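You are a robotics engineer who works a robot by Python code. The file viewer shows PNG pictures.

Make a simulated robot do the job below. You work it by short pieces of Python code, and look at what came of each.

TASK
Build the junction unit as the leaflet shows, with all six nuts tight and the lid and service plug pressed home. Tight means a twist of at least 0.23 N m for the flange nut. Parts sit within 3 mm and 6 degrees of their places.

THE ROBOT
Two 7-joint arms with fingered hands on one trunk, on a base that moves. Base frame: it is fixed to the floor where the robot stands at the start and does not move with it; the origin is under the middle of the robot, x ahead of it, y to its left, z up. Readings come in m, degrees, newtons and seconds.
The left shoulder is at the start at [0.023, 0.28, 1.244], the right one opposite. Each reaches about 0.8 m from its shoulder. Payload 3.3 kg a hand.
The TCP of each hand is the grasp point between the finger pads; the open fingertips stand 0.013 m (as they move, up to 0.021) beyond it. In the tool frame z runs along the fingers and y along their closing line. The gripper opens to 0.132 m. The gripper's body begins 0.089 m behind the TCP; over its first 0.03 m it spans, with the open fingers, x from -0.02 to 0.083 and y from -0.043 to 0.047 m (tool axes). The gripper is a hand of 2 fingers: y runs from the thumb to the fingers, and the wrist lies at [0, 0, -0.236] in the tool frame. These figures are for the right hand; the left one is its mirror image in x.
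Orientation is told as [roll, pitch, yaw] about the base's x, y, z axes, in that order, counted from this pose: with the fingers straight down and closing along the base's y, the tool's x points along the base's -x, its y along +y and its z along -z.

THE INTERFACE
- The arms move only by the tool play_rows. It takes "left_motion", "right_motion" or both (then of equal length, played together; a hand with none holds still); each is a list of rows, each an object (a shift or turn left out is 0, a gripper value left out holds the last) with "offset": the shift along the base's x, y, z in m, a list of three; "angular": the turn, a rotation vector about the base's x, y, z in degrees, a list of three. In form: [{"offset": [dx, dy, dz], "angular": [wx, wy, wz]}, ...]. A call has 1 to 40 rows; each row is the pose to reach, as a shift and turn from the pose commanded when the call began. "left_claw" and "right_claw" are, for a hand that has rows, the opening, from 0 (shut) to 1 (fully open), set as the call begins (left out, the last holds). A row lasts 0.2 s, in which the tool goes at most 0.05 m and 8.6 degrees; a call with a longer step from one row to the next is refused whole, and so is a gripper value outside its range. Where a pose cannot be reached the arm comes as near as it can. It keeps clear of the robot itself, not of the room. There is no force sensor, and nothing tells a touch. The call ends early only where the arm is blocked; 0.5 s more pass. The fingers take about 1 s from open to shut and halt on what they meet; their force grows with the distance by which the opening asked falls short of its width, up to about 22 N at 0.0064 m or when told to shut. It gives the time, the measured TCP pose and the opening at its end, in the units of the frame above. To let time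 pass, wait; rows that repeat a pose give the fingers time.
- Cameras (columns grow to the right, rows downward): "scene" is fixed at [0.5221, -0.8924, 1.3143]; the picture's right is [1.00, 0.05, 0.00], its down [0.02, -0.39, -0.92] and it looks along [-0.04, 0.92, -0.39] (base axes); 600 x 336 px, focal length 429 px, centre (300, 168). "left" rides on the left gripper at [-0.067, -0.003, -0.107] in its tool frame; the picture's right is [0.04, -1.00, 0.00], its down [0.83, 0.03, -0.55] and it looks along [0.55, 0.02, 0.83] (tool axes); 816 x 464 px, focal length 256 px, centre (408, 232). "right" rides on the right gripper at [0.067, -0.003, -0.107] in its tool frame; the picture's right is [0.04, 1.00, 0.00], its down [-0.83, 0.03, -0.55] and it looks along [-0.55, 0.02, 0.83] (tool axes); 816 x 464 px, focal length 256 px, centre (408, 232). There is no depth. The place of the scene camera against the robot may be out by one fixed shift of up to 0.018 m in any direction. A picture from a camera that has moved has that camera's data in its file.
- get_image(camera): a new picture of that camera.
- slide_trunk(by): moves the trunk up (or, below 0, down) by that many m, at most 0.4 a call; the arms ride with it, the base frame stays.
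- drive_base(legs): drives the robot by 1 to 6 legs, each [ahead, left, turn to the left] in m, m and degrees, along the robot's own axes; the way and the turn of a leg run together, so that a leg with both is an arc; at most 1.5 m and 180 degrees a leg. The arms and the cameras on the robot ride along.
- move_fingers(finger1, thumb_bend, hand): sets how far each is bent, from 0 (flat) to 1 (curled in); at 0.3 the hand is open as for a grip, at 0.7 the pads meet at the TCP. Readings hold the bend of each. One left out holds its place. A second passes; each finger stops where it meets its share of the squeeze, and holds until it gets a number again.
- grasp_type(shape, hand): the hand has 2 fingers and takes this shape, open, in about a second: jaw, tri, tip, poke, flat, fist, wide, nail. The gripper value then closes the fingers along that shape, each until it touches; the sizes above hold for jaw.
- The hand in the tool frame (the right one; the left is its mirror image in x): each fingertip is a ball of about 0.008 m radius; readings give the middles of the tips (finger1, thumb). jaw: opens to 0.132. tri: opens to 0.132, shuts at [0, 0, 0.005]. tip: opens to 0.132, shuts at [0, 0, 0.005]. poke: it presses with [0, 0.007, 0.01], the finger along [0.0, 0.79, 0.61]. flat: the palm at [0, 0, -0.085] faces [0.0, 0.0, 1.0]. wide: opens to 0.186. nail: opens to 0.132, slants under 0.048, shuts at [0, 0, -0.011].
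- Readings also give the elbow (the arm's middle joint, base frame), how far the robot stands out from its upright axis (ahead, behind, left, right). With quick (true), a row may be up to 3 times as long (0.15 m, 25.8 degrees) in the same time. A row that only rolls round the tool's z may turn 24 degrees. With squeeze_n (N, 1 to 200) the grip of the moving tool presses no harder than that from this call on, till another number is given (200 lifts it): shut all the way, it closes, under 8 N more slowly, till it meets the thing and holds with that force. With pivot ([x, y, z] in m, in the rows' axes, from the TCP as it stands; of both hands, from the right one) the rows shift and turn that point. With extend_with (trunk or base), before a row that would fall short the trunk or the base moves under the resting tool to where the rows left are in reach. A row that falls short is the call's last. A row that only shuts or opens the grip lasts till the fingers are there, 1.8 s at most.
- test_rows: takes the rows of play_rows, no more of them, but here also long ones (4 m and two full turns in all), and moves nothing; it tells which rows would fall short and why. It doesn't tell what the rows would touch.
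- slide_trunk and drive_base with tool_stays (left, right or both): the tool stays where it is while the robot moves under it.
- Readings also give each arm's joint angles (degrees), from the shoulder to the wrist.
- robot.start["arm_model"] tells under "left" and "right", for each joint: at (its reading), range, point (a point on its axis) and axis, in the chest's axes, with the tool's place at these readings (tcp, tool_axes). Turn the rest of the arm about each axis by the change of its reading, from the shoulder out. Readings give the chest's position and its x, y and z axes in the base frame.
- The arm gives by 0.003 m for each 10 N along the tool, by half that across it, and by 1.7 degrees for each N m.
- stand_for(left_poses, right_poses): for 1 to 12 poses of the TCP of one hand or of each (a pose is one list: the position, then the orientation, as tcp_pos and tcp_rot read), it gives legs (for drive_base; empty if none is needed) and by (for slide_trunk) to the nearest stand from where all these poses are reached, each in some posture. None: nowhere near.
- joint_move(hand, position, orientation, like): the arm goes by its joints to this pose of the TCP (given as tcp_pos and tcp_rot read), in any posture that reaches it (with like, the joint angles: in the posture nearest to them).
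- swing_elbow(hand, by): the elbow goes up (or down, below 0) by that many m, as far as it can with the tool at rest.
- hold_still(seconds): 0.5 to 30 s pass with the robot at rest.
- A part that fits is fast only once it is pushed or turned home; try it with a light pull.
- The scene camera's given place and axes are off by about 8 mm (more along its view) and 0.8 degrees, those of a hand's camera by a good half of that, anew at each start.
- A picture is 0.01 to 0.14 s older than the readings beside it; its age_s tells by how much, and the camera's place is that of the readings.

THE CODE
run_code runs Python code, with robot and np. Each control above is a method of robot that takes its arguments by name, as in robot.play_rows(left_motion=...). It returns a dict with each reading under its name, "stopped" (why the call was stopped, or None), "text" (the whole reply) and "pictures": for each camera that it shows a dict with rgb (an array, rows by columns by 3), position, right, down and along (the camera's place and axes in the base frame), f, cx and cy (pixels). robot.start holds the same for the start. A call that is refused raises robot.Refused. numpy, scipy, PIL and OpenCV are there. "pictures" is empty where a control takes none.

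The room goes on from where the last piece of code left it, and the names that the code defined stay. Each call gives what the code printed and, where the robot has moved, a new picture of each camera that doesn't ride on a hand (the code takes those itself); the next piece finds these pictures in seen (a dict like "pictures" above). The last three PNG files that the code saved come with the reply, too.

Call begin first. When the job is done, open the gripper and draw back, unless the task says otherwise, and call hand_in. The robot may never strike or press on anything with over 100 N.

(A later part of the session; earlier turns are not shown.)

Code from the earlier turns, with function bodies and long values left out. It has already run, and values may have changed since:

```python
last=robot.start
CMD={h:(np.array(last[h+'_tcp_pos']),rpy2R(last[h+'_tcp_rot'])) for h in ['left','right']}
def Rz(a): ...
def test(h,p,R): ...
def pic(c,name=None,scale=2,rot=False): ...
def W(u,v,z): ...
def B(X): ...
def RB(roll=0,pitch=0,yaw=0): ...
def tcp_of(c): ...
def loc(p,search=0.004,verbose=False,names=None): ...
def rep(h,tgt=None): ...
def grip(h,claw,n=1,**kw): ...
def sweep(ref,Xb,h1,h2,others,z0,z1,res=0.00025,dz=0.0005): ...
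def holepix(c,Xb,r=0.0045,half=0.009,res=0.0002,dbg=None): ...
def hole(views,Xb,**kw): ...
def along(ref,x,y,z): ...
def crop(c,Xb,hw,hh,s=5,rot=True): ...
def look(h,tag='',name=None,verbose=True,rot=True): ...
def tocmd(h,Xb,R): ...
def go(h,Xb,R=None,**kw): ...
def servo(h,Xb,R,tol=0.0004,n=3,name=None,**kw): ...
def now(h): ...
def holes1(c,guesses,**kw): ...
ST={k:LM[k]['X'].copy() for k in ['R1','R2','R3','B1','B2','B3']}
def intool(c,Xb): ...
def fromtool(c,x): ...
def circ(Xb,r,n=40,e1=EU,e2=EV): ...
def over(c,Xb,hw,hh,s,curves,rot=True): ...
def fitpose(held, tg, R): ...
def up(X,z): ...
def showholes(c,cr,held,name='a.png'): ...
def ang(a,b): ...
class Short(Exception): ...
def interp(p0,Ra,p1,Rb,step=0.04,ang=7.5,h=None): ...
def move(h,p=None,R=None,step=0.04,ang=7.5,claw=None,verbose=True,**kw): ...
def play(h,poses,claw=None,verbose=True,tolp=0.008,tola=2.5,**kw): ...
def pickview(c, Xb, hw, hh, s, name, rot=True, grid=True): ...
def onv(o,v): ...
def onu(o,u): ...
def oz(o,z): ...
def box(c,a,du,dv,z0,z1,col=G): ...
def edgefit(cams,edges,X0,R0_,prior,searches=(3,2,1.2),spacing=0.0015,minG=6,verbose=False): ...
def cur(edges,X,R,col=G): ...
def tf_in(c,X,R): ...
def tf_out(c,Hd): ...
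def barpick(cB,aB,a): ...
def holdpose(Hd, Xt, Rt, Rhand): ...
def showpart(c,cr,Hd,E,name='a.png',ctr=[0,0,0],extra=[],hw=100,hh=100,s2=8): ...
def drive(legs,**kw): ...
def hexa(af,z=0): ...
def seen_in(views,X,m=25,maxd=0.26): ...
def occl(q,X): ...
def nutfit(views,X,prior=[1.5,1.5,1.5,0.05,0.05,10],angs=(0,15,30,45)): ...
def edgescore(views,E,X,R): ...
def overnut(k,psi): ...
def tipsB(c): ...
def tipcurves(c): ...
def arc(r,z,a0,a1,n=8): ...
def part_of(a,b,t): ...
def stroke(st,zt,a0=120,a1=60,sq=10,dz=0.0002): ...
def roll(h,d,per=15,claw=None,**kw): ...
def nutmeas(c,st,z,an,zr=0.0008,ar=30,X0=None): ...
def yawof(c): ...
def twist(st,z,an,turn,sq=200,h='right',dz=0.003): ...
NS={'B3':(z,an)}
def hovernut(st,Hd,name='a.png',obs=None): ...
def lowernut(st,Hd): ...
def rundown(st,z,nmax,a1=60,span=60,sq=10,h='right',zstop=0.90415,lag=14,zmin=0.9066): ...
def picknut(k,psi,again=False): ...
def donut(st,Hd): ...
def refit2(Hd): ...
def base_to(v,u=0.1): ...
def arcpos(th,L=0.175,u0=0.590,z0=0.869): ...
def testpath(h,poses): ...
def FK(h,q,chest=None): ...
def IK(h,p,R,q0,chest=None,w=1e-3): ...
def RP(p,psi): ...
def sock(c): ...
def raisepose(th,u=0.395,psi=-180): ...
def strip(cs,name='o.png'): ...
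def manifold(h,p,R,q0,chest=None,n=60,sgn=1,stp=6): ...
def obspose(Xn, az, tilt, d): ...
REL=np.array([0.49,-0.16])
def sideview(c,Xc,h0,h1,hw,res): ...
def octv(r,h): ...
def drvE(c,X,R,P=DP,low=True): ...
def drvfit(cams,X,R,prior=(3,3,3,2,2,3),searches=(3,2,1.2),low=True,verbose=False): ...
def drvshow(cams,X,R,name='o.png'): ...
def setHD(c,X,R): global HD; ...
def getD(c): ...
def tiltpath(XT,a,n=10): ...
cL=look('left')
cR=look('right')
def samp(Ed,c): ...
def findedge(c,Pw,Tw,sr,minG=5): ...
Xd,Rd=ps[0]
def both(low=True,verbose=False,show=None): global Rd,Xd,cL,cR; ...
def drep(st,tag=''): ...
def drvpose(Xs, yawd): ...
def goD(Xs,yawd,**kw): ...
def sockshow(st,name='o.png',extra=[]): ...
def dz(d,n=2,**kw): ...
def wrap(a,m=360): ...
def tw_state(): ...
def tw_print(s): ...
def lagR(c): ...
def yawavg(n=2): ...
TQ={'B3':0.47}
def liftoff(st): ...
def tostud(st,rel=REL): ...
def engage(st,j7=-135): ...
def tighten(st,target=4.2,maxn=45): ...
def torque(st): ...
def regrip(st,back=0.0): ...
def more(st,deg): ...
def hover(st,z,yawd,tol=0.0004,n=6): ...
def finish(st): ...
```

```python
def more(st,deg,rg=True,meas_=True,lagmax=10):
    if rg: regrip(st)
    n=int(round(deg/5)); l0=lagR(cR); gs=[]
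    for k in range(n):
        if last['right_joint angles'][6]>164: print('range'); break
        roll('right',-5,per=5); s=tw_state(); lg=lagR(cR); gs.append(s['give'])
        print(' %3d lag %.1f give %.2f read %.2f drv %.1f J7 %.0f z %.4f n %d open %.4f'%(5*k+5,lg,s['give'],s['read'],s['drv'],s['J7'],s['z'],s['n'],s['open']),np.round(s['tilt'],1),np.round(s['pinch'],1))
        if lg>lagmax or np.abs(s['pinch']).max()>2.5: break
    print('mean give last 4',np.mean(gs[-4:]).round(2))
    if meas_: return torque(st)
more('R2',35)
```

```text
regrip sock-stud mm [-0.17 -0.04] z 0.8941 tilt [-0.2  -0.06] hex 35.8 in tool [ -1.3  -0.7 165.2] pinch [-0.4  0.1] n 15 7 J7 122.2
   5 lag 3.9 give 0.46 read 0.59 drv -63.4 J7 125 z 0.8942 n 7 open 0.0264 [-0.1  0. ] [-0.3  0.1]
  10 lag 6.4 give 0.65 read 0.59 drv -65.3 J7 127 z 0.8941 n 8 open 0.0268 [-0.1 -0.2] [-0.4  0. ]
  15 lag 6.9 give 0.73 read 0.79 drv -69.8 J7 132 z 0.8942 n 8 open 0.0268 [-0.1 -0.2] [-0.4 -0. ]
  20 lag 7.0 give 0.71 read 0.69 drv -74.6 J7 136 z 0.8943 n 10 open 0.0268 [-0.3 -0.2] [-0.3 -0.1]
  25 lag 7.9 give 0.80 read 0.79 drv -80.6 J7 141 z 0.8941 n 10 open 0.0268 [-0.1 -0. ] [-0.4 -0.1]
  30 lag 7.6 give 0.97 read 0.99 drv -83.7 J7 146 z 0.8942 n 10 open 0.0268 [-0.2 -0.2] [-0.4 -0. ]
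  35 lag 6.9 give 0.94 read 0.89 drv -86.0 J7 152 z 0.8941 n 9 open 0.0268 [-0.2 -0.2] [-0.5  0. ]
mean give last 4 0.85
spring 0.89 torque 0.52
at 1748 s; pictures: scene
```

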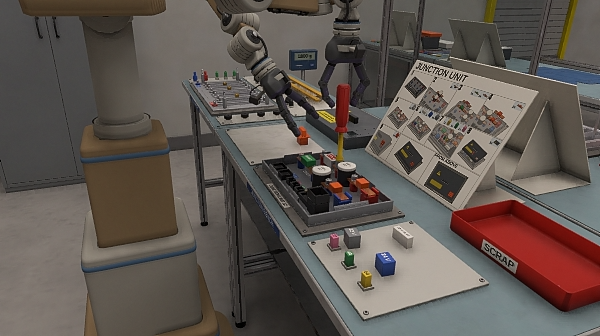

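```python
def finish(st):
    ok=tighten(st,target=3.5); print(ok)
    if not ok:
        if last['right_joint angles'][6]<150: return False
    gs=[]
    for k in range(24):
        if last['right_joint angles'][6]>160:
            grip('right',0.042/0.132); both(); Xk,Rk=Xd.copy(),Rd.copy(); roll('right',90,per=15); c=look('right',verbose=False); global HOFF
            setHD(c,Xk,Rk@Rz(90)); HOFF=(HOFF-90)%60; regrip(st); gs=[]
        roll('right',-5,per=5); s=tw_state(); lg=lagR(cR); gs.append(s['give'])
        print(' +%2d lag %.1f give %.2f read %.2f drv %.1f J7 %.0f z %.4f n %d open %.4f'%(5*k+5,lg,s['give'],s['read'],s['drv'],s['J7'],s['z'],s['n'],s['open']),np.round(s['tilt'],1),np.round(s['pinch'],1))
        if np.abs(s['pinch']).max()>2.5: print('shifted'); break
        if (len(gs)>=4 and np.mean(gs[-4:])>=0.70) or lg>8.5: break
    print('mean give',np.mean(gs[-4:]).round(2)); torque(st); return True
HOFF=37.5
liftoff('R2'); print(nutmeas(cL,'R2',0.9033,30,0.0004,30))
tostud('B2'); ok=engage('B2',-110); print(ok); sockshow('B2')
```

```text
regrip sock-stud mm [0.01 0.05] z 0.894 tilt [-0.05  0.  ] hex 14.9 in tool [ -1.    0.7 165.5] pinch [-0.  -0.1] n 15 10 J7 142.8
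lift sock-stud mm [-0.33 -0.36] z 0.9063 tilt [-0.08 -0.06] hex 14.1 in tool [ -1.    0.5 165.4] pinch [ 0.1 -0.2] n 15 9 J7 142.3
clear sock-stud mm [-1.6   0.91] z 0.9276 tilt [ 0.25 -0.26] hex 14.0 in tool [ -0.9   0.3 165.4] pinch [ 0.1 -0.2] n 15 10 J7 142.4
(0.9035, 17.0)
drive None base [-0.0112 -0.0051] 25.4
nut B2 (0.904, 70.0) -> 0.9034 70.0
above sock-stud mm [ 1.17 -1.18] z 0.913 tilt [-0.21  0.3 ] hex 10.3 in tool [ -1.   -0.  165.5] pinch [-0.2 -0.4] n 8 20 J7 -20.5
hover sock-stud mm [0.19 1.54] z 0.9069 tilt [ 0.15 -0.35] hex 10.3 in tool [ -1.1  -0.1 165.6] pinch [-0.3 -0.4] n 8 20 J7 -20.6
hover sock-stud mm [-1.1  1.2] z 0.9068 tilt [ 0.09 -0.35] hex 9.5 in tool [ -1.1  -0.1 165.4] pinch [-0.1 -0.4] n 8 20 J7 -20.5
hover sock-stud mm [-0.51  0.08] z 0.9073 tilt [ 0.17 -0.35] hex 10.3 in tool [ -1.1  -0.1 165.6] pinch [-0.3 -0.3] n 8 20 J7 -20.7
hover sock-stud mm [-0.51  0.08] z 0.9073 tilt [ 0.2  -0.36] hex 10.6 in tool [ -1.   -0.1 165.7] pinch [-0.4 -0.3] n 8 20 J7 -20.7
hover sock-stud mm [ 0.55 -0.08] z 0.9069 tilt [ 0.16 -0.35] hex 11.0 in tool [ -1.1  -0.1 165.6] pinch [-0.3 -0.3] n 8 20 J7 -20.7
hover sock-stud mm [-0.36  0.55] z 0.9067 tilt [ 0.1  -0.34] hex 10.2 in tool [ -1.1  -0.1 165.5] pinch [-0.2 -0.4] n 8 21 J7 -20.6
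hover sock-stud mm [ 0.49 -0.21] z 0.9073 tilt [ 0.09 -0.35] hex 10.1 in tool [ -1.1  -0.1 165.4] pinch [-0.1 -0.4] n 8 20 J7 -20.7
down sock-stud mm [ 0.12 -0.28] z 0.9018 tilt [ 0.19 -0.43] hex 10.0 in tool [ -0.8   0.  165.5] pinch [-0.2 -0.4] n 8 21 J7 -17.5
down sock-stud mm [ 0.   -0.18] z 0.8963 tilt [ 0.36 -0.18] hex 9.7 in tool [ -0.7  -0.7 165.5] pinch [-0.2 -0.4] n 8 21 J7 -17.3
True
at 1774 s; pictures: scene, o.png
```

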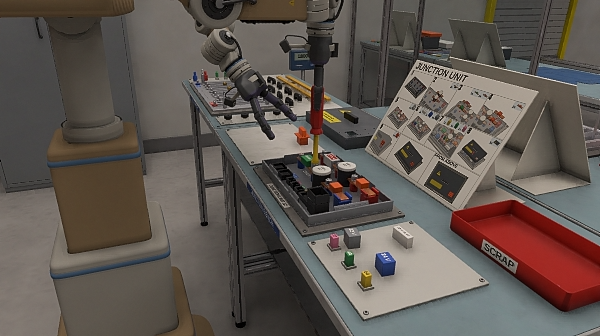

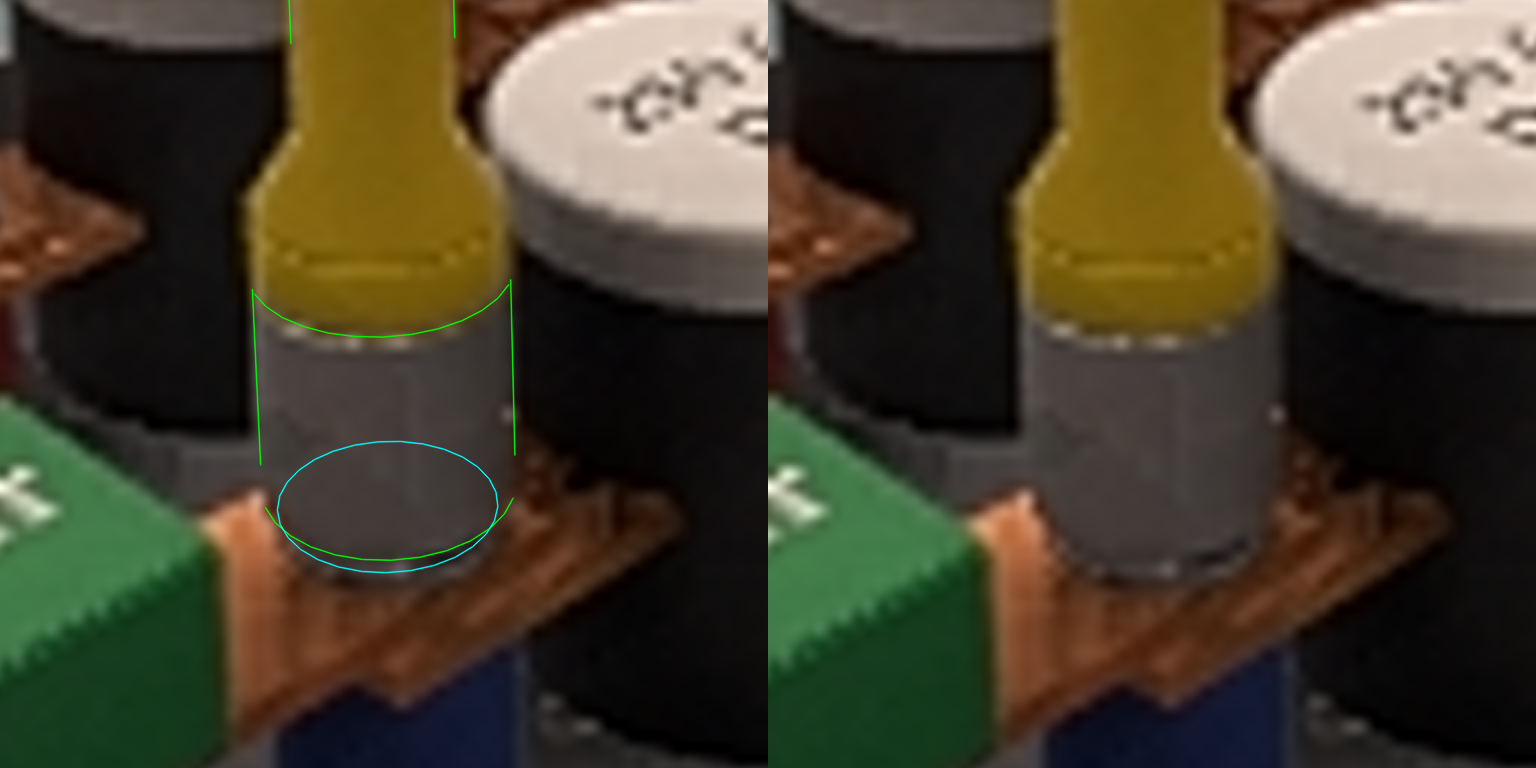

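```python
def finish(st):
    ok=tighten(st,target=3.5); print(ok)
    if not ok:
        if last['right_joint angles'][6]<150: return False
    gs=[]
    for k in range(30):
        if last['right_joint angles'][6]>160:
            grip('right',0.045/0.132); both(); Xk,Rk=Xd.copy(),Rd.copy(); roll('right',180,per=15); c=look('right',verbose=False)
            setHD(c,Xk,Rk@Rz(180)); regrip(st); gs=[]
        roll('right',-5,per=5); s=tw_state(); lg=lagR(cR); gs.append(s['give'])
        print(' +%2d lag %.1f give %.2f read %.2f drv %.1f J7 %.0f z %.4f n %d open %.4f'%(5*k+5,lg,s['give'],s['read'],s['drv'],s['J7'],s['z'],s['n'],s['open']),np.round(s['tilt'],1),np.round(s['pinch'],1))
        if np.abs(s['pinch']).max()>2.5: print('shifted'); break
        if (len(gs)>=4 and np.mean(gs[-4:])>=0.70) or lg>8.5: break
    print('mean give',np.mean(gs[-4:]).round(2)); torque(st); return True
print(finish('B2'))
```

```text
lag0 -3.3
  14 lag 1.0 give 0.38 read 0.39 drv 141.0 J7 -9 z 0.8952 n 19 open 0.0257 [ 0.5 -0.1] [-0.5 -0.2]
  28 lag 1.1 give 0.07 read 0.09 drv 127.9 J7 -0 z 0.8952 n 14 open 0.0257 [ 0.2 -0.2] [-0.3 -0.2]
  42 lag 3.7 give 0.18 read 0.19 drv 114.5 J7 9 z 0.8951 n 14 open 0.0257 [ 0.2 -0.1] [-0.2 -0.2]
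  47 lag 3.2 give 0.09 read 0.19 drv 109.6 J7 12 z 0.8952 n 13 open 0.0257 [ 0.2 -0.1] [-0.2 -0.2]
  52 lag 4.1 give 0.13 read 0.19 drv 105.4 J7 15 z 0.8953 n 11 open 0.0257 [0.2 0. ] [-0.2 -0.2]
True
 + 5 lag 0.5 give 0.27 read 0.19 drv 100.6 J7 18 z 0.8953 n 10 open 0.0257 [0.1 0. ] [-0.2 -0.2]
 +10 lag 1.5 give 0.09 read 0.09 drv 96.2 J7 21 z 0.8953 n 14 open 0.0256 [ 0.3 -0.2] [-0.1 -0.2]
 +15 lag 1.3 give 0.09 read 0.09 drv 91.4 J7 25 z 0.8953 n 11 open 0.0257 [ 0.  -0.2] [-0.1 -0.2]
 +20 lag 1.6 give 0.16 read 0.09 drv 87.4 J7 28 z 0.8953 n 10 open 0.0257 [ 0.1 -0.2] [-0.1 -0.2]
 +25 lag 2.3 give 0.21 read 0.19 drv 82.3 J7 31 z 0.8952 n 11 open 0.0257 [ 0.3 -0.2] [-0.2 -0.3]
 +30 lag 2.9 give 0.05 read 0.09 drv 78.1 J7 34 z 0.8952 n 11 open 0.0257 [ 0.1 -0.2] [-0.2 -0.3]
 +35 lag 3.0 give 0.30 read 0.19 drv 73.4 J7 37 z 0.8953 n 11 open 0.0257 [ 0.1 -0.2] [-0.1 -0.3]
 +40 lag 3.6 give 0.06 read -0.01 drv 68.9 J7 41 z 0.8952 n 9 open 0.0257 [ 0.1 -0.2] [-0.1 -0.2]
 +45 lag 4.2 give 0.30 read 0.29 drv 64.5 J7 44 z 0.8952 n 9 open 0.0254 [ 0.1 -0.4] [-0.1 -0.3]
 +50 lag 4.5 give 0.11 read -0.01 drv 59.6 J7 47 z 0.8952 n 10 open 0.0254 [-0.1 -0.4] [-0.1 -0.2]
 +55 lag 4.6 give 0.11 read 0.09 drv 53.9 J7 50 z 0.8952 n 9 open 0.0256 [-0.  -0.2] [-0.  -0.2]
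 +60 lag 4.7 give 0.08 read 0.19 drv 50.7 J7 53 z 0.8955 n 9 open 0.0256 [ 0.2 -0.2] [ 0.1 -0.2]
 +65 lag 5.3 give 0.17 read 0.29 drv 45.9 J7 56 z 0.8953 n 8 open 0.0256 [-0.  -0.2] [-0.  -0.2]
 +70 lag 5.9 give 0.25 read 0.29 drv 42.0 J7 60 z 0.8953 n 8 open 0.0256 [ 0.  -0.1] [-0.1 -0.2]
 +75 lag 6.6 give 0.09 read 0.09 drv 36.8 J7 63 z 0.8953 n 7 open 0.0256 [-0.  -0.1] [-0.2 -0.2]
 +80 lag 7.0 give 0.08 read 0.19 drv 32.3 J7 66 z 0.8953 n 10 open 0.0256 [ 0. -0.] [-0.3 -0.2]
 +85 lag 7.8 give 0.01 read -0.01 drv 27.3 J7 69 z 0.8953 n 10 open 0.0255 [ 0.  -0.1] [-0.3 -0.2]
 +90 lag 8.1 give 0.20 read 0.19 drv 22.7 J7 72 z 0.8953 n 11 open 0.0255 [-0.1 -0.2] [-0.2 -0.3]
 +95 lag 8.6 give 0.44 read 0.59 drv 18.5 J7 75 z 0.8953 n 11 open 0.0256 [ 0.  -0.1] [-0.2 -0.3]
mean give 0.18
spring -0.01 torque -0.01
True
at 1805 s; pictures: scene
```

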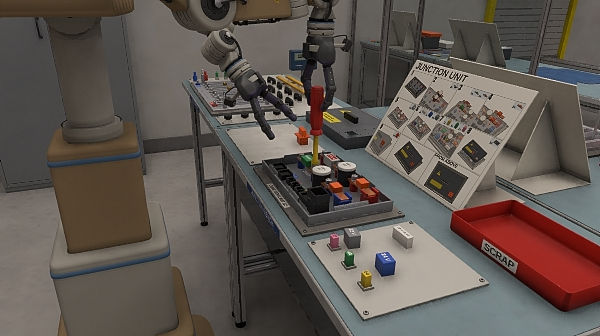

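```python
s=tw_state(); tw_print(s)
more('B2',25,lagmax=9)
```

```text
cmd -170.2 hand -170.09 drv 21.2 give 0.10 read 0.09 lag 11.3 open 0.0362 J7 75.2 z 0.8939 n 12 tilt [-0.1 -0.1] pinch [-0.9 -0.7] [[0.0008, 0.0261, 0.0059], [0.0002, -0.027, 0.0045]]
regrip sock-stud mm [-0.02  0.05] z 0.894 tilt [-0.2  -0.02] hex 59.3 in tool [  0.6  -1.1 165.2] pinch [0.6 0.1] n 8 10 J7 68.8
   5 lag 2.6 give 0.61 read 0.50 drv 19.8 J7 72 z 0.8940 n 10 open 0.0261 [-0.1  0. ] [0.6 0. ]
  10 lag 7.3 give 0.99 read 1.10 drv 18.8 J7 74 z 0.8940 n 12 open 0.0260 [0.  0.1] [ 0.7 -0. ]
  15 lag 9.8 give 1.22 read 1.20 drv 16.2 J7 77 z 0.8940 n 11 open 0.0260 [-0.   0.1] [ 0.5 -0. ]
mean give last 4 0.94
spring 1.15 torque 0.67
at 1816 s; pictures: scene
```

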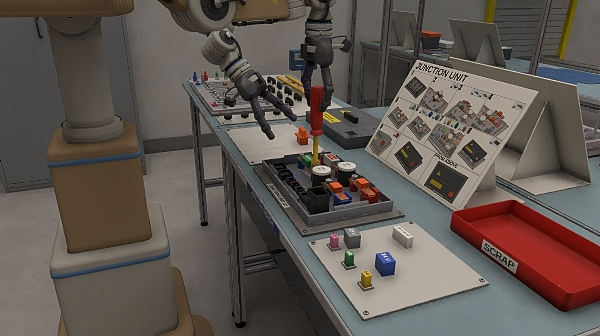

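```python
liftoff('B2'); print(nutmeas(cL,'B2',0.9033,30,0.0004,30))
tostud('B1'); ok=engage('B1',-185); print(ok); sockshow('B1'); pic('scene','s.png',2);
```

```text
regrip sock-stud mm [-0.02 -0.  ] z 0.8939 tilt [-0.16 -0.14] hex 57.4 in tool [ -0.1  -0.6 165.5] pinch [ 0.1 -0.2] n 8 10 J7 68.7
lift sock-stud mm [-0.58  0.62] z 0.9066 tilt [-0.02 -0.16] hex 57.0 in tool [ -0.4  -0.8 165.4] pinch [ 0.2 -0.2] n 8 10 J7 68.9
clear sock-stud mm [-0.73 -0.33] z 0.9279 tilt [-0.05 -0.11] hex 57.5 in tool [ -0.4  -0.6 165.6] pinch [ 0.1 -0.2] n 8 11 J7 69.2
(0.9033, 2.0)
drive None base [-0.0129  0.0869] 25.4
nut B1 (0.904, 66.5) -> 0.9046 67.0
above sock-stud mm [ 0.67 -0.8 ] z 0.9137 tilt [-0.23  0.18] hex 7.8 in tool [ -0.4  -0.9 165. ] pinch [ 0.5 -0.3] n 6 8 J7 -103.9
hover sock-stud mm [-1.46 -0.13] z 0.9077 tilt [0.27 0.01] hex 6.1 in tool [ -0.4  -1.  164.9] pinch [ 0.6 -0.3] n 6 8 J7 -104.6
hover sock-stud mm [-0.43 -0.  ] z 0.9068 tilt [0.24 0.08] hex 7.3 in tool [ -0.3  -1.  165.1] pinch [ 0.4 -0.3] n 6 8 J7 -105.2
hover sock-stud mm [-0.51  0.07] z 0.9068 tilt [0.26 0.05] hex 6.7 in tool [ -0.3  -1.  165. ] pinch [ 0.5 -0.3] n 6 8 J7 -105.1
hover sock-stud mm [-0.46  0.07] z 0.9068 tilt [0.24 0.06] hex 7.2 in tool [ -0.3  -1.  165.1] pinch [ 0.4 -0.3] n 6 8 J7 -105.1
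hover sock-stud mm [-0.48  0.13] z 0.9068 tilt [0.25 0.04] hex 6.7 in tool [ -0.4  -1.  165.1] pinch [ 0.5 -0.3] n 6 8 J7 -105.1
hover sock-stud mm [0.37 0.04] z 0.9075 tilt [ 0.19 -0.05] hex 6.3 in tool [ -0.4  -1.2 165. ] pinch [ 0.5 -0.4] n 6 8 J7 -105.3
hover sock-stud mm [0.41 0.06] z 0.9075 tilt [ 0.18 -0.05] hex 6.4 in tool [ -0.5  -1.2 165. ] pinch [ 0.5 -0.4] n 6 8 J7 -105.3
down sock-stud mm [-0.09 -0.17] z 0.9014 tilt [ 0.3  -0.03] hex 6.8 in tool [ -0.5  -1.  165.1] pinch [ 0.4 -0.3] n 6 9 J7 -106.3
down sock-stud mm [-0.12  0.24] z 0.8964 tilt [ 0.31 -0.01] hex 6.6 in tool [ -0.4  -0.9 165. ] pinch [ 0.5 -0.4] n 6 8 J7 -107.3
True
at 1844 s; pictures: scene, o.png, s.png
```

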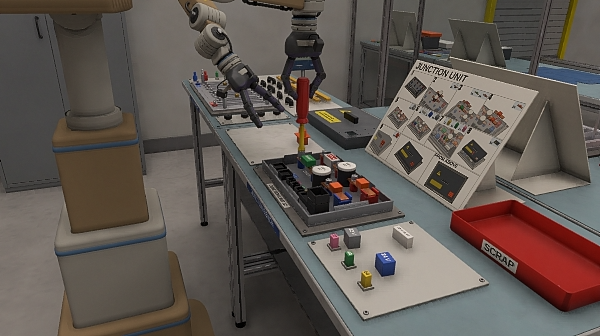

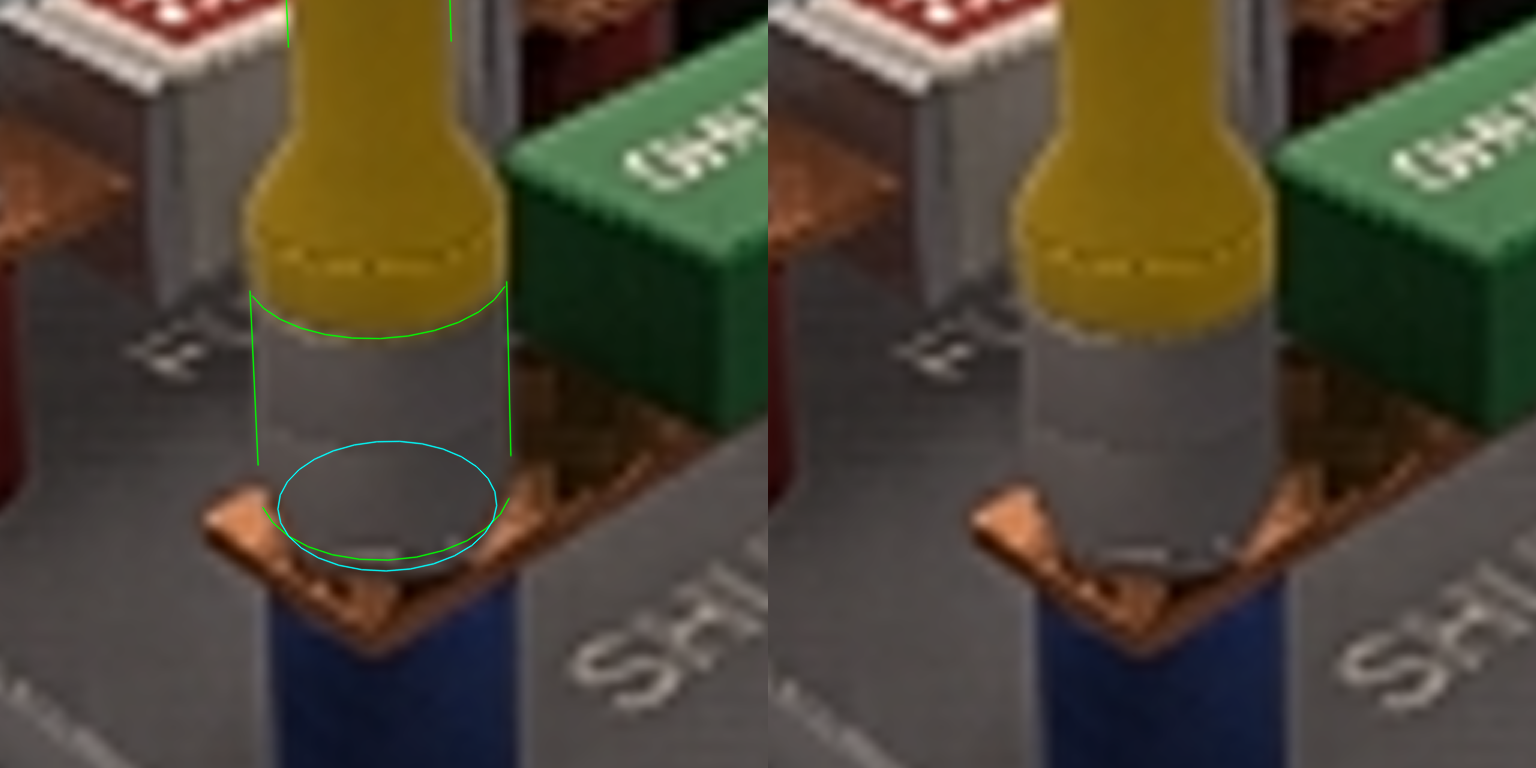

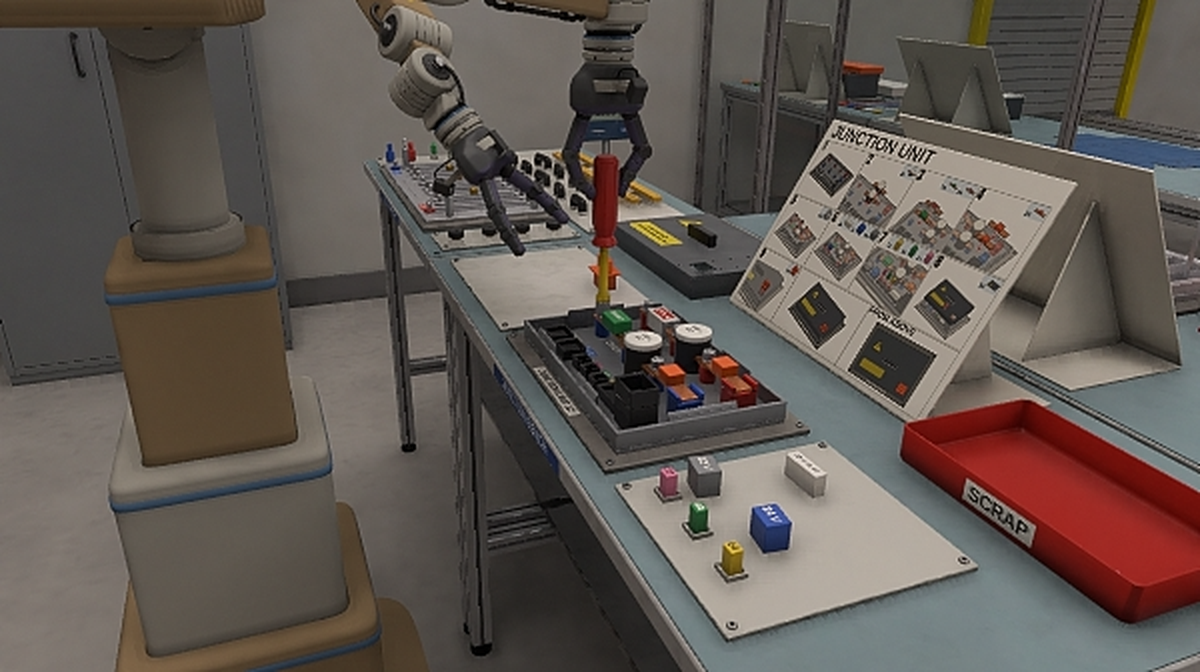

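```python
ok=tighten('B1',target=5.0,maxn=50); print(ok)
if ok: torque('B1'); more('B1',20,lagmax=8)
```

```text
lag0 0.2
  14 lag 0.5 give 0.32 read 0.34 drv -101.9 J7 -98 z 0.8956 n 10 open 0.0258 [0.2 0.1] [ 0.2 -0.3]
  28 lag -0.2 give 0.04 read 0.04 drv -119.7 J7 -88 z 0.8958 n 9 open 0.0258 [-0.  0.] [ 0.4 -0.4]
  42 lag 0.1 give 0.34 read 0.34 drv -134.9 J7 -79 z 0.8955 n 9 open 0.0253 [ 0.1 -0.2] [ 0.7 -0.5]
  56 lag -1.1 give 0.34 read 0.34 drv -143.2 J7 -71 z 0.8951 n 12 open 0.0253 [0.5 0.2] [ 0.1 -0.3]
  70 lag -0.6 give 0.13 read 0.14 drv -160.4 J7 -62 z 0.8951 n 15 open 0.0253 [0.3 0.4] [ 0.1 -0.4]
  84 lag -1.0 give 0.12 read 0.14 drv -173.2 J7 -53 z 0.8949 n 16 open 0.0253 [0.1 0.2] [ 0.2 -0.5]
  98 lag -0.4 give 0.24 read 0.24 drv 173.5 J7 -45 z 0.8946 n 19 open 0.0253 [0.3 0.3] [-0.  -0.3]
 112 lag -0.0 give 0.21 read 0.24 drv 157.8 J7 -36 z 0.8947 n 22 open 0.0256 [0.3 0.3] [-0.2 -0.2]
 126 lag -0.2 give 0.28 read 0.24 drv 143.7 J7 -27 z 0.8947 n 18 open 0.0255 [0.2 0.1] [-0.1 -0.1]
 140 lag -1.6 give 0.27 read 0.24 drv 131.8 J7 -18 z 0.8944 n 14 open 0.0255 [0.5 0.3] [-0.1  0. ]
 154 lag -1.3 give 0.08 read 0.24 drv 116.0 J7 -8 z 0.8946 n 12 open 0.0253 [0.6 0.3] [-0.  0.]
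 168 lag -0.2 give 0.41 read 0.34 drv 104.2 J7 0 z 0.8947 n 13 open 0.0253 [0.6 0.4] [-0.1  0.1]
 182 lag 0.0 give 0.25 read 0.24 drv 89.4 J7 10 z 0.8948 n 12 open 0.0253 [0.4 0.2] [0.  0.1]
 196 lag -0.5 give 0.16 read 0.24 drv 75.3 J7 19 z 0.8948 n 11 open 0.0253 [0.5 0.3] [ 0.1 -0. ]
 210 lag 0.4 give 0.17 read 0.14 drv 61.9 J7 28 z 0.8946 n 8 open 0.0253 [0.6 0.4] [0.2 0.1]
 224 lag 0.3 give 0.18 read 0.14 drv 46.7 J7 37 z 0.8943 n 8 open 0.0253 [0.3 0.2] [ 0.2 -0. ]
 238 lag -0.6 give 0.39 read 0.24 drv 34.1 J7 46 z 0.8945 n 6 open 0.0253 [0.4 0.2] [ 0.3 -0. ]
 252 lag 0.7 give 0.48 read 0.44 drv 20.9 J7 54 z 0.8943 n 9 open 0.0253 [0.4 0.2] [0.2 0. ]
 266 lag 1.2 give 0.22 read 0.24 drv 7.9 J7 63 z 0.8945 n 9 open 0.0253 [0.4 0.3] [0.2 0.1]
 280 lag 2.0 give 0.56 read 0.54 drv -5.5 J7 71 z 0.8943 n 6 open 0.0252 [0.3 0.3] [0.1 0.1]
 288 lag 2.9 give 0.33 read 0.34 drv -13.2 J7 76 z 0.8945 n 8 open 0.0252 [0.3 0.3] [0.2 0.1]
 293 lag 3.5 give 0.48 read 0.44 drv -18.1 J7 79 z 0.8945 n 7 open 0.0252 [0.4 0.3] [0.3 0.1]
 298 lag 3.5 give 0.40 read 0.44 drv -23.4 J7 82 z 0.8944 n 8 open 0.0252 [0.3 0.2] [0.2 0.1]
 303 lag 3.9 give 0.69 read 0.64 drv -28.5 J7 87 z 0.8945 n 8 open 0.0252 [0.2 0.2] [0.2 0.1]
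 308 lag 3.7 give 0.88 read 0.74 drv -32.3 J7 90 z 0.8943 n 9 open 0.0253 [0.4 0.4] [0.1 0.1]
 313 lag 4.3 give 0.77 read 0.74 drv -37.4 J7 97 z 0.8945 n 6 open 0.0253 [0.3 0.2] [0.2 0.1]
 318 lag 4.4 give 0.88 read 0.84 drv -42.2 J7 100 z 0.8943 n 5 open 0.0253 [0.3 0.4] [0.2 0.1]
 323 lag 5.1 give 0.70 read 0.74 drv -45.8 J7 109 z 0.8944 n 5 open 0.0253 [0.2 0.3] [0.2 0.1]
 328 lag 5.2 give 1.02 read 1.04 drv -50.2 J7 112 z 0.8944 n 5 open 0.0253 [0.3 0.4] [0.3 0.1]
True
spring 0.97 torque 0.57
regrip sock-stud mm [-0.21  0.09] z 0.8957 tilt [-0.09 -0.41] hex 49.4 in tool [ -0.   -1.3 164.5] pinch [-0.1 -0. ] n 6 5 J7 105.2
   5 lag 2.1 give 0.65 read 0.79 drv -48.7 J7 108 z 0.8956 n 5 open 0.0251 [-0.2 -0.2] [-0.2  0. ]
  10 lag 5.3 give 0.91 read 0.89 drv -51.7 J7 114 z 0.8955 n 5 open 0.0252 [-0.3 -0.5] [-0.2 -0.1]
  15 lag 5.7 give 1.23 read 1.39 drv -55.1 J7 116 z 0.8956 n 5 open 0.0252 [-0.2 -0.3] [-0.2 -0.1]
  20 lag 6.5 give 0.90 read 0.89 drv -59.7 J7 120 z 0.8957 n 7 open 0.0252 [-0.2 -0.2] [-0.1 -0.1]
mean give last 4 0.92
spring 0.83 torque 0.49
at 1894 s; pictures: scene
```

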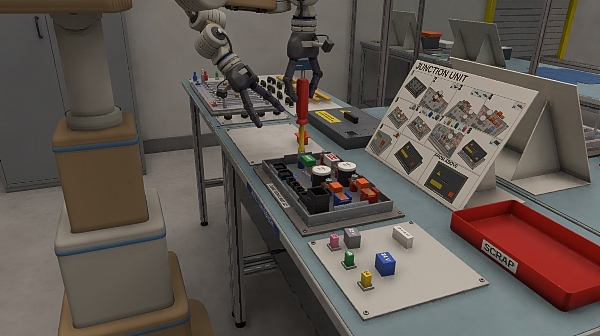

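```python
liftoff('B1'); print(nutmeas(cL,'B1',0.9033,30,0.0004,30))
tostud('R1',np.array([0.51,-0.115]))
X_,R_=obspose(up(ST['R1'],0.905),140,42,0.125); test('left',W(*X_),R_); go('left',X_,R_,step=0.02)
p,R=CMD['right']; testpath('right',[(W(*up(ST['R1'],z)),R) for z in (1.094,1.06)])
go('right',up(ST['R1'],1.094),step=0.02); both(); drep('R1')
ok=engage('R1',-150); print(ok); sockshow('R1'); pic('scene','s.png',2);
```

```text
regrip sock-stud mm [-0.12 -0.08] z 0.8956 tilt [-0.19  0.26] hex 40.3 in tool [ -0.8   0.6 164.3] pinch [-0.8  0.4] n 6 6 J7 112.2
lift sock-stud mm [-0.21  0.39] z 0.9085 tilt [-0.26  0.03] hex 40.4 in tool [ -1.2   0.1 164.4] pinch [-0.9  0.4] n 6 6 J7 111.6
clear sock-stud mm [-0.83 -0.43] z 0.9302 tilt [-0.26  0.02] hex 40.8 in tool [ -1.2   0.1 164.2] pinch [-0.8  0.3] n 6 8 J7 111.6
(0.9039, 44.5)
drive None base [0.038  0.0443] 25.5
every row is in reach
left fingertips at the last pose, as now bent (base frame): [[0.429, 0.112, 0.994], [0.467, 0.256, 0.995]]
every row is in reach
right fingertips at the last pose, as now bent (base frame): [[0.514, 0.146, 1.055], [0.534, 0.181, 1.055]]
 sock-stud mm [-1.95 -0.28] z 0.9286 tilt [0.25 0.15] hex 40.0 in tool [ -1.    0.9 164.5] pinch [-0.8 -0. ] n 13 9 J7 152.9
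nut R1 (0.9036, 66.5) -> 0.9041 64.5
above sock-stud mm [1.85 0.11] z 0.9127 tilt [-0.5   0.08] hex 6.9 in tool [ -0.8   1.  164.5] pinch [-0.7 -0. ] n 12 8 J7 -104.5
hover sock-stud mm [-0.45 -0.34] z 0.9065 tilt [ 0.27 -0.04] hex 6.1 in tool [ -0.7   1.1 164.6] pinch [-0.8 -0. ] n 12 7 J7 -106.8
hover sock-stud mm [-0.18  0.39] z 0.9069 tilt [ 0.2  -0.07] hex 6.1 in tool [ -0.8   1.1 164.5] pinch [-0.8 -0. ] n 12 7 J7 -107.1
hover sock-stud mm [-0.2   0.33] z 0.9068 tilt [ 0.2  -0.07] hex 5.6 in tool [ -0.8   1.1 164.5] pinch [-0.7 -0. ] n 12 7 J7 -107.1
hover sock-stud mm [-0.2   0.36] z 0.9069 tilt [ 0.21 -0.07] hex 5.5 in tool [ -0.8   1.1 164.5] pinch [-0.7 -0. ] n 12 7 J7 -107.1
hover sock-stud mm [-0.09 -0.07] z 0.9073 tilt [ 0.16 -0.06] hex 5.5 in tool [ -0.8   1.  164.5] pinch [-0.7  0. ] n 12 7 J7 -106.8
down sock-stud mm [-0.07 -0.21] z 0.9008 tilt [ 0.03 -0.05] hex 7.4 in tool [ -0.9   0.8 164.7] pinch [-1.   0.2] n 12 7 J7 -108.6
down sock-stud mm [ 0.25 -0.18] z 0.8962 tilt [ 0.1  -0.04] hex 5.5 in tool [ -0.8   0.8 164.7] pinch [-0.9  0.1] n 13 7 J7 -110.3
True
at 1926 s; pictures: scene, o.png, s.png
```

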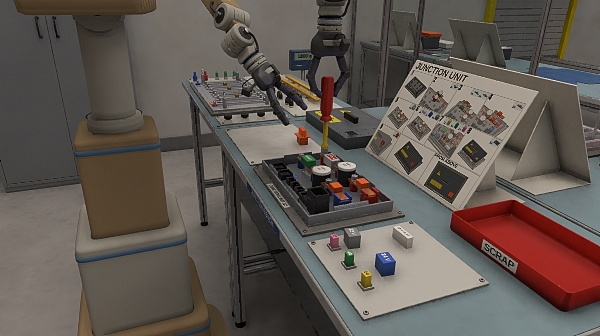

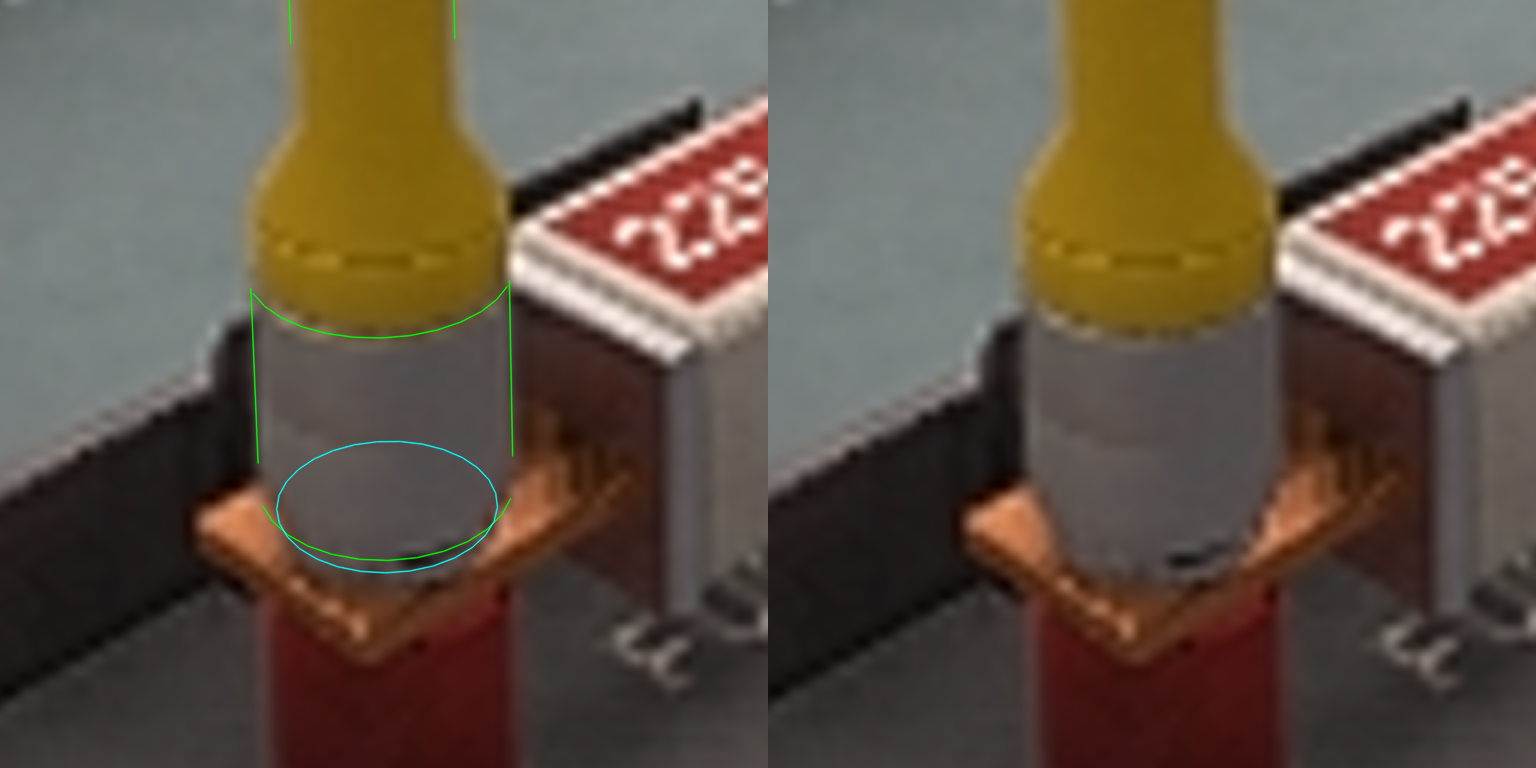

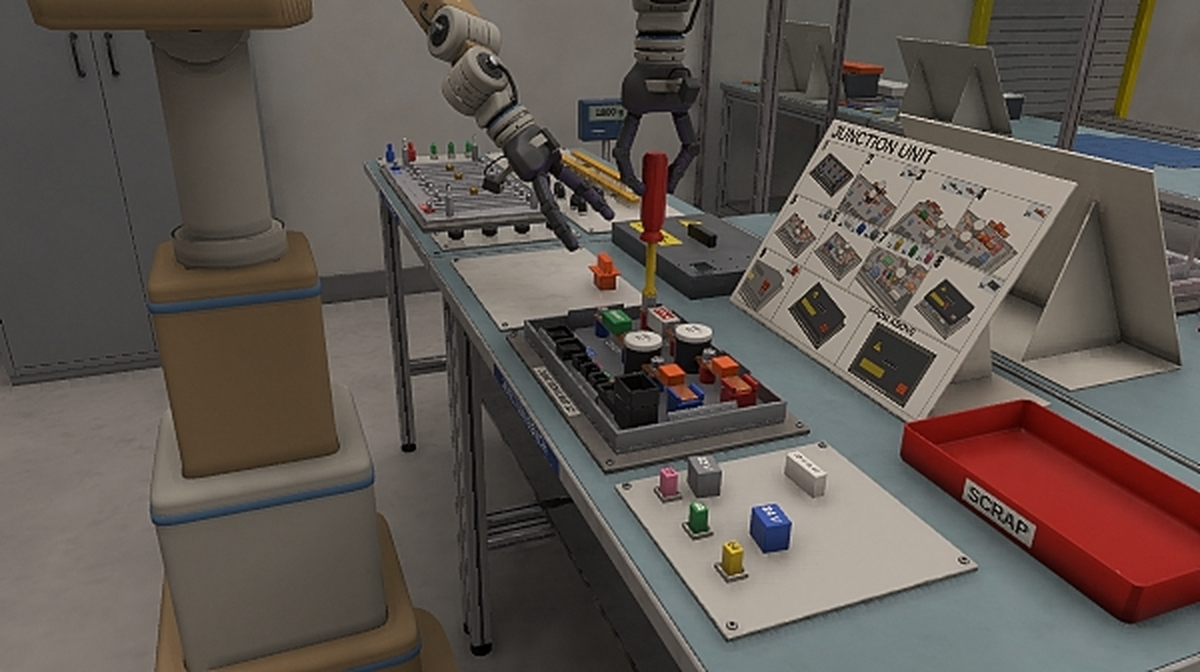

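```python
ok=tighten('R1',target=5.0,maxn=50); print(ok)
if ok: torque('R1'); more('R1',20,lagmax=8)
print(TQ)
```

```text
lag0 -1.9
  14 lag 0.7 give 0.27 read 0.25 drv -105.5 J7 -98 z 0.8958 n 8 open 0.0259 [ 0.3 -0.3] [-0.9  0.1]
  28 lag 0.3 give 0.08 read 0.15 drv -122.6 J7 -83 z 0.8949 n 6 open 0.0260 [ 0.1 -0.6] [-0.7 -0. ]
  42 lag 0.5 give 0.31 read 0.35 drv -135.9 J7 -72 z 0.8950 n 6 open 0.0260 [ 0.2 -0.3] [-0.6  0. ]
  56 lag 0.4 give 0.12 read 0.15 drv -151.7 J7 -58 z 0.8948 n 9 open 0.0260 [ 0.1 -0.3] [-0.6 -0.1]
  70 lag 0.7 give 0.07 read -0.05 drv -164.5 J7 -46 z 0.8948 n 11 open 0.0259 [ 0.4 -0.3] [-0.9 -0.1]
  84 lag 0.4 give 0.13 read 0.15 drv -178.6 J7 -35 z 0.8948 n 10 open 0.0259 [ 0.3 -0.2] [-0.8 -0. ]
  98 lag 0.6 give 0.06 read 0.05 drv 170.4 J7 -26 z 0.8949 n 13 open 0.0259 [ 0.5 -0.5] [-1.2  0.1]
 112 lag 0.1 give -0.00 read 0.05 drv 156.1 J7 -17 z 0.8950 n 20 open 0.0259 [ 0.4 -0.5] [-1.3  0.1]
 126 lag 0.4 give 0.14 read 0.05 drv 142.2 J7 -9 z 0.8951 n 18 open 0.0259 [ 0.2 -0.6] [-1.2  0.1]
 140 lag 0.3 give 0.07 read 0.05 drv 131.8 J7 -1 z 0.8948 n 14 open 0.0259 [ 0.4 -0.6] [-1.4  0.3]
 154 lag 1.3 give 0.23 read 0.25 drv 118.3 J7 7 z 0.8949 n 12 open 0.0259 [-0.1 -0.8] [-1.1  0.3]
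 168 lag 2.7 give 0.19 read 0.15 drv 103.5 J7 16 z 0.8949 n 15 open 0.0259 [-0.1 -0.5] [-1.   0.3]
 176 lag 3.4 give 0.44 read 0.45 drv 96.3 J7 20 z 0.8950 n 14 open 0.0259 [-0.1 -0.5] [-0.9  0.3]
 181 lag 4.2 give 0.32 read 0.35 drv 91.1 J7 23 z 0.8950 n 14 open 0.0259 [-0.  -0.5] [-0.9  0.2]
 186 lag 4.1 give 0.28 read 0.25 drv 88.0 J7 26 z 0.8951 n 15 open 0.0259 [-0.  -0.6] [-0.8  0.3]
 191 lag 4.9 give 0.26 read 0.25 drv 82.4 J7 29 z 0.8951 n 14 open 0.0259 [ 0.  -0.4] [-0.8  0.3]
 196 lag 4.5 give 0.32 read 0.45 drv 79.2 J7 32 z 0.8950 n 13 open 0.0261 [-0.  -0.6] [-0.8  0.4]
 201 lag 5.4 give 0.49 read 0.55 drv 73.8 J7 35 z 0.8952 n 13 open 0.0261 [-0.1 -0.4] [-0.8  0.3]
 206 lag 5.5 give 0.23 read 0.15 drv 68.6 J7 38 z 0.8953 n 12 open 0.0261 [-0.2 -0.4] [-0.6  0.3]
True
spring 0.01 torque 0.0
regrip sock-stud mm [ 0.29 -0.05] z 0.895 tilt [-0.11 -0.07] hex 49.0 in tool [ -0.4   0.2 164.8] pinch [-0.2 -0.4] n 13 13 J7 34.0
   5 lag 2.1 give 0.48 read 0.36 drv 69.3 J7 37 z 0.8951 n 12 open 0.0260 [-0.1 -0.1] [-0.1 -0.5]
  10 lag 4.8 give 0.63 read 0.66 drv 66.8 J7 39 z 0.8952 n 11 open 0.0258 [ 0.  -0.2] [-0.  -0.5]
  15 lag 5.2 give 0.81 read 0.86 drv 62.4 J7 48 z 0.8951 n 9 open 0.0258 [ 0.1 -0.2] [-0.1 -0.5]
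  20 lag 5.6 give 0.71 read 0.76 drv 56.6 J7 51 z 0.8952 n 9 open 0.0258 [ 0.1 -0.2] [-0.  -0.6]
mean give last 4 0.66
spring 0.73 torque 0.43
{'B3': 0.47, 'R3': np.float64(0.45), 'R2': np.float64(0.52), 'B2': np.float64(0.67), 'B1': np.float64(0.49), 'R1': np.float64(0.43)}
at 1965 s; pictures: scene
```

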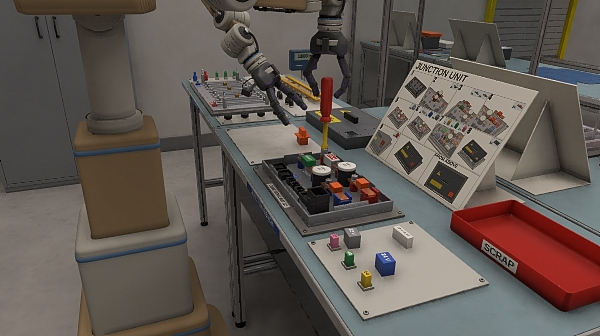

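```python
more('R1',20,lagmax=8)
liftoff('R1'); print(nutmeas(cL,'R1',0.9036,30,0.0004,30))
dz(0.004,1)
bx=B([*last['robot x, y, heading'][:2],0])
p,R=CMD['right']; go('right',np.array([bx[0]+REL[0],bx[1]+REL[1],B(p)[2]]),step=0.02)
X_,R_=obspose(np.array([bx[0]+REL[0],bx[1]+REL[1],0.905]),140,42,0.125); go('left',X_,R_,step=0.02)
both(); drep('R1')
tostud('B3'); NS['B3']=(0.9034,21.0); ok=engage('B3',40); print(ok); sockshow('B3')
```

```text
regrip sock-stud mm [-0.05  0.23] z 0.8945 tilt [-0.03 -0.17] hex 37.4 in tool [  0.3  -0.5 164.8] pinch [ 0.2 -0.4] n 13 9 J7 45.0
   5 lag 1.5 give 0.28 read 0.25 drv 56.4 J7 48 z 0.8947 n 9 open 0.0263 [-0.1 -0.1] [ 0.4 -0.5]
  10 lag 5.3 give 0.68 read 0.55 drv 55.4 J7 50 z 0.8944 n 8 open 0.0266 [-0.  -0.1] [ 0.2 -0.4]
  15 lag 6.0 give 1.00 read 1.15 drv 52.0 J7 59 z 0.8945 n 8 open 0.0266 [-0.1 -0.1] [ 0.3 -0.3]
  20 lag 6.1 give 1.14 read 1.15 drv 47.8 J7 62 z 0.8943 n 8 open 0.0266 [-0.2 -0.1] [ 0.2 -0.3]
mean give last 4 0.78
spring 0.86 torque 0.5
regrip sock-stud mm [0.1  0.12] z 0.894 tilt [-0.49  0.03] hex 25.8 in tool [  0.3   1.1 164.8] pinch [ 0.  -0.5] n 13 8 J7 57.5
lift sock-stud mm [-0.3   0.11] z 0.9072 tilt [-0.09 -0.03] hex 28.9 in tool [ -0.    0.4 164.3] pinch [ 0.4 -0.4] n 13 8 J7 57.4
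clear sock-stud mm [-0.41  0.07] z 0.9298 tilt [-0.13 -0.  ] hex 29.1 in tool [ -0.1   0.5 164.3] pinch [ 0.4 -0.3] n 13 10 J7 57.3
(0.9037, 38.0)
 sock-stud mm [-16.15 -41.35] z 0.9328 tilt [-0.13  0.01] hex 29.2 in tool [ -0.1   0.4 164.4] pinch [ 0.3 -0.4] n 13 10 J7 54.2
drive None base [-0.0121 -0.0844] 25.5
nut B3 (0.9034, 21.0) -> 0.9034 22.5
above sock-stud mm [-0.67  0.25] z 0.9127 tilt [ 0.19 -0.12] hex 21.3 in tool [  0.    0.1 164.7] pinch [ 0.1 -0.4] n 9 9 J7 58.3
hover sock-stud mm [-0.66  0.71] z 0.9077 tilt [ 0.48 -0.59] hex 22.0 in tool [ -0.1  -2.1 164.5] pinch [0.2 0.1] n 10 10 J7 58.1
hover sock-stud mm [0.09 1.01] z 0.9075 tilt [ 0.46 -0.59] hex 21.9 in tool [ -0.1  -2.  164.6] pinch [0.2 0.1] n 10 9 J7 58.0
hover sock-stud mm [0.43 0.1 ] z 0.9072 tilt [ 0.45 -0.66] hex 21.7 in tool [ -0.   -2.2 164.6] pinch [0.2 0.1] n 9 9 J7 57.9
hover sock-stud mm [0.22 0.44] z 0.907 tilt [ 0.47 -0.62] hex 22.1 in tool [ -0.1  -2.1 164.6] pinch [0.2 0.1] n 9 9 J7 58.0
hover sock-stud mm [-0.29 -0.24] z 0.908 tilt [ 0.5  -0.58] hex 21.7 in tool [ -0.1  -2.2 164.4] pinch [0.3 0.1] n 11 10 J7 57.9
hover sock-stud mm [-0.36 -0.19] z 0.908 tilt [ 0.52 -0.59] hex 21.7 in tool [ -0.2  -2.2 164.4] pinch [0.3 0.1] n 10 10 J7 57.9
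hover sock-stud mm [-0.44  0.15] z 0.9078 tilt [ 0.47 -0.57] hex 21.9 in tool [ -0.1  -2.1 164.5] pinch [0.3 0. ] n 9 10 J7 58.0
down sock-stud mm [-0.18 -0.13] z 0.9013 tilt [ 0.4 -0.6] hex 20.8 in tool [  0.1  -2.1 164.4] pinch [ 0.3 -0. ] n 9 10 J7 57.9
down sock-stud mm [-0.29 -0.08] z 0.8958 tilt [ 0.33 -0.66] hex 21.4 in tool [  0.3  -2.  164.5] pinch [0.3 0. ] n 9 8 J7 57.8
True
at 2005 s; pictures: scene, o.png
```

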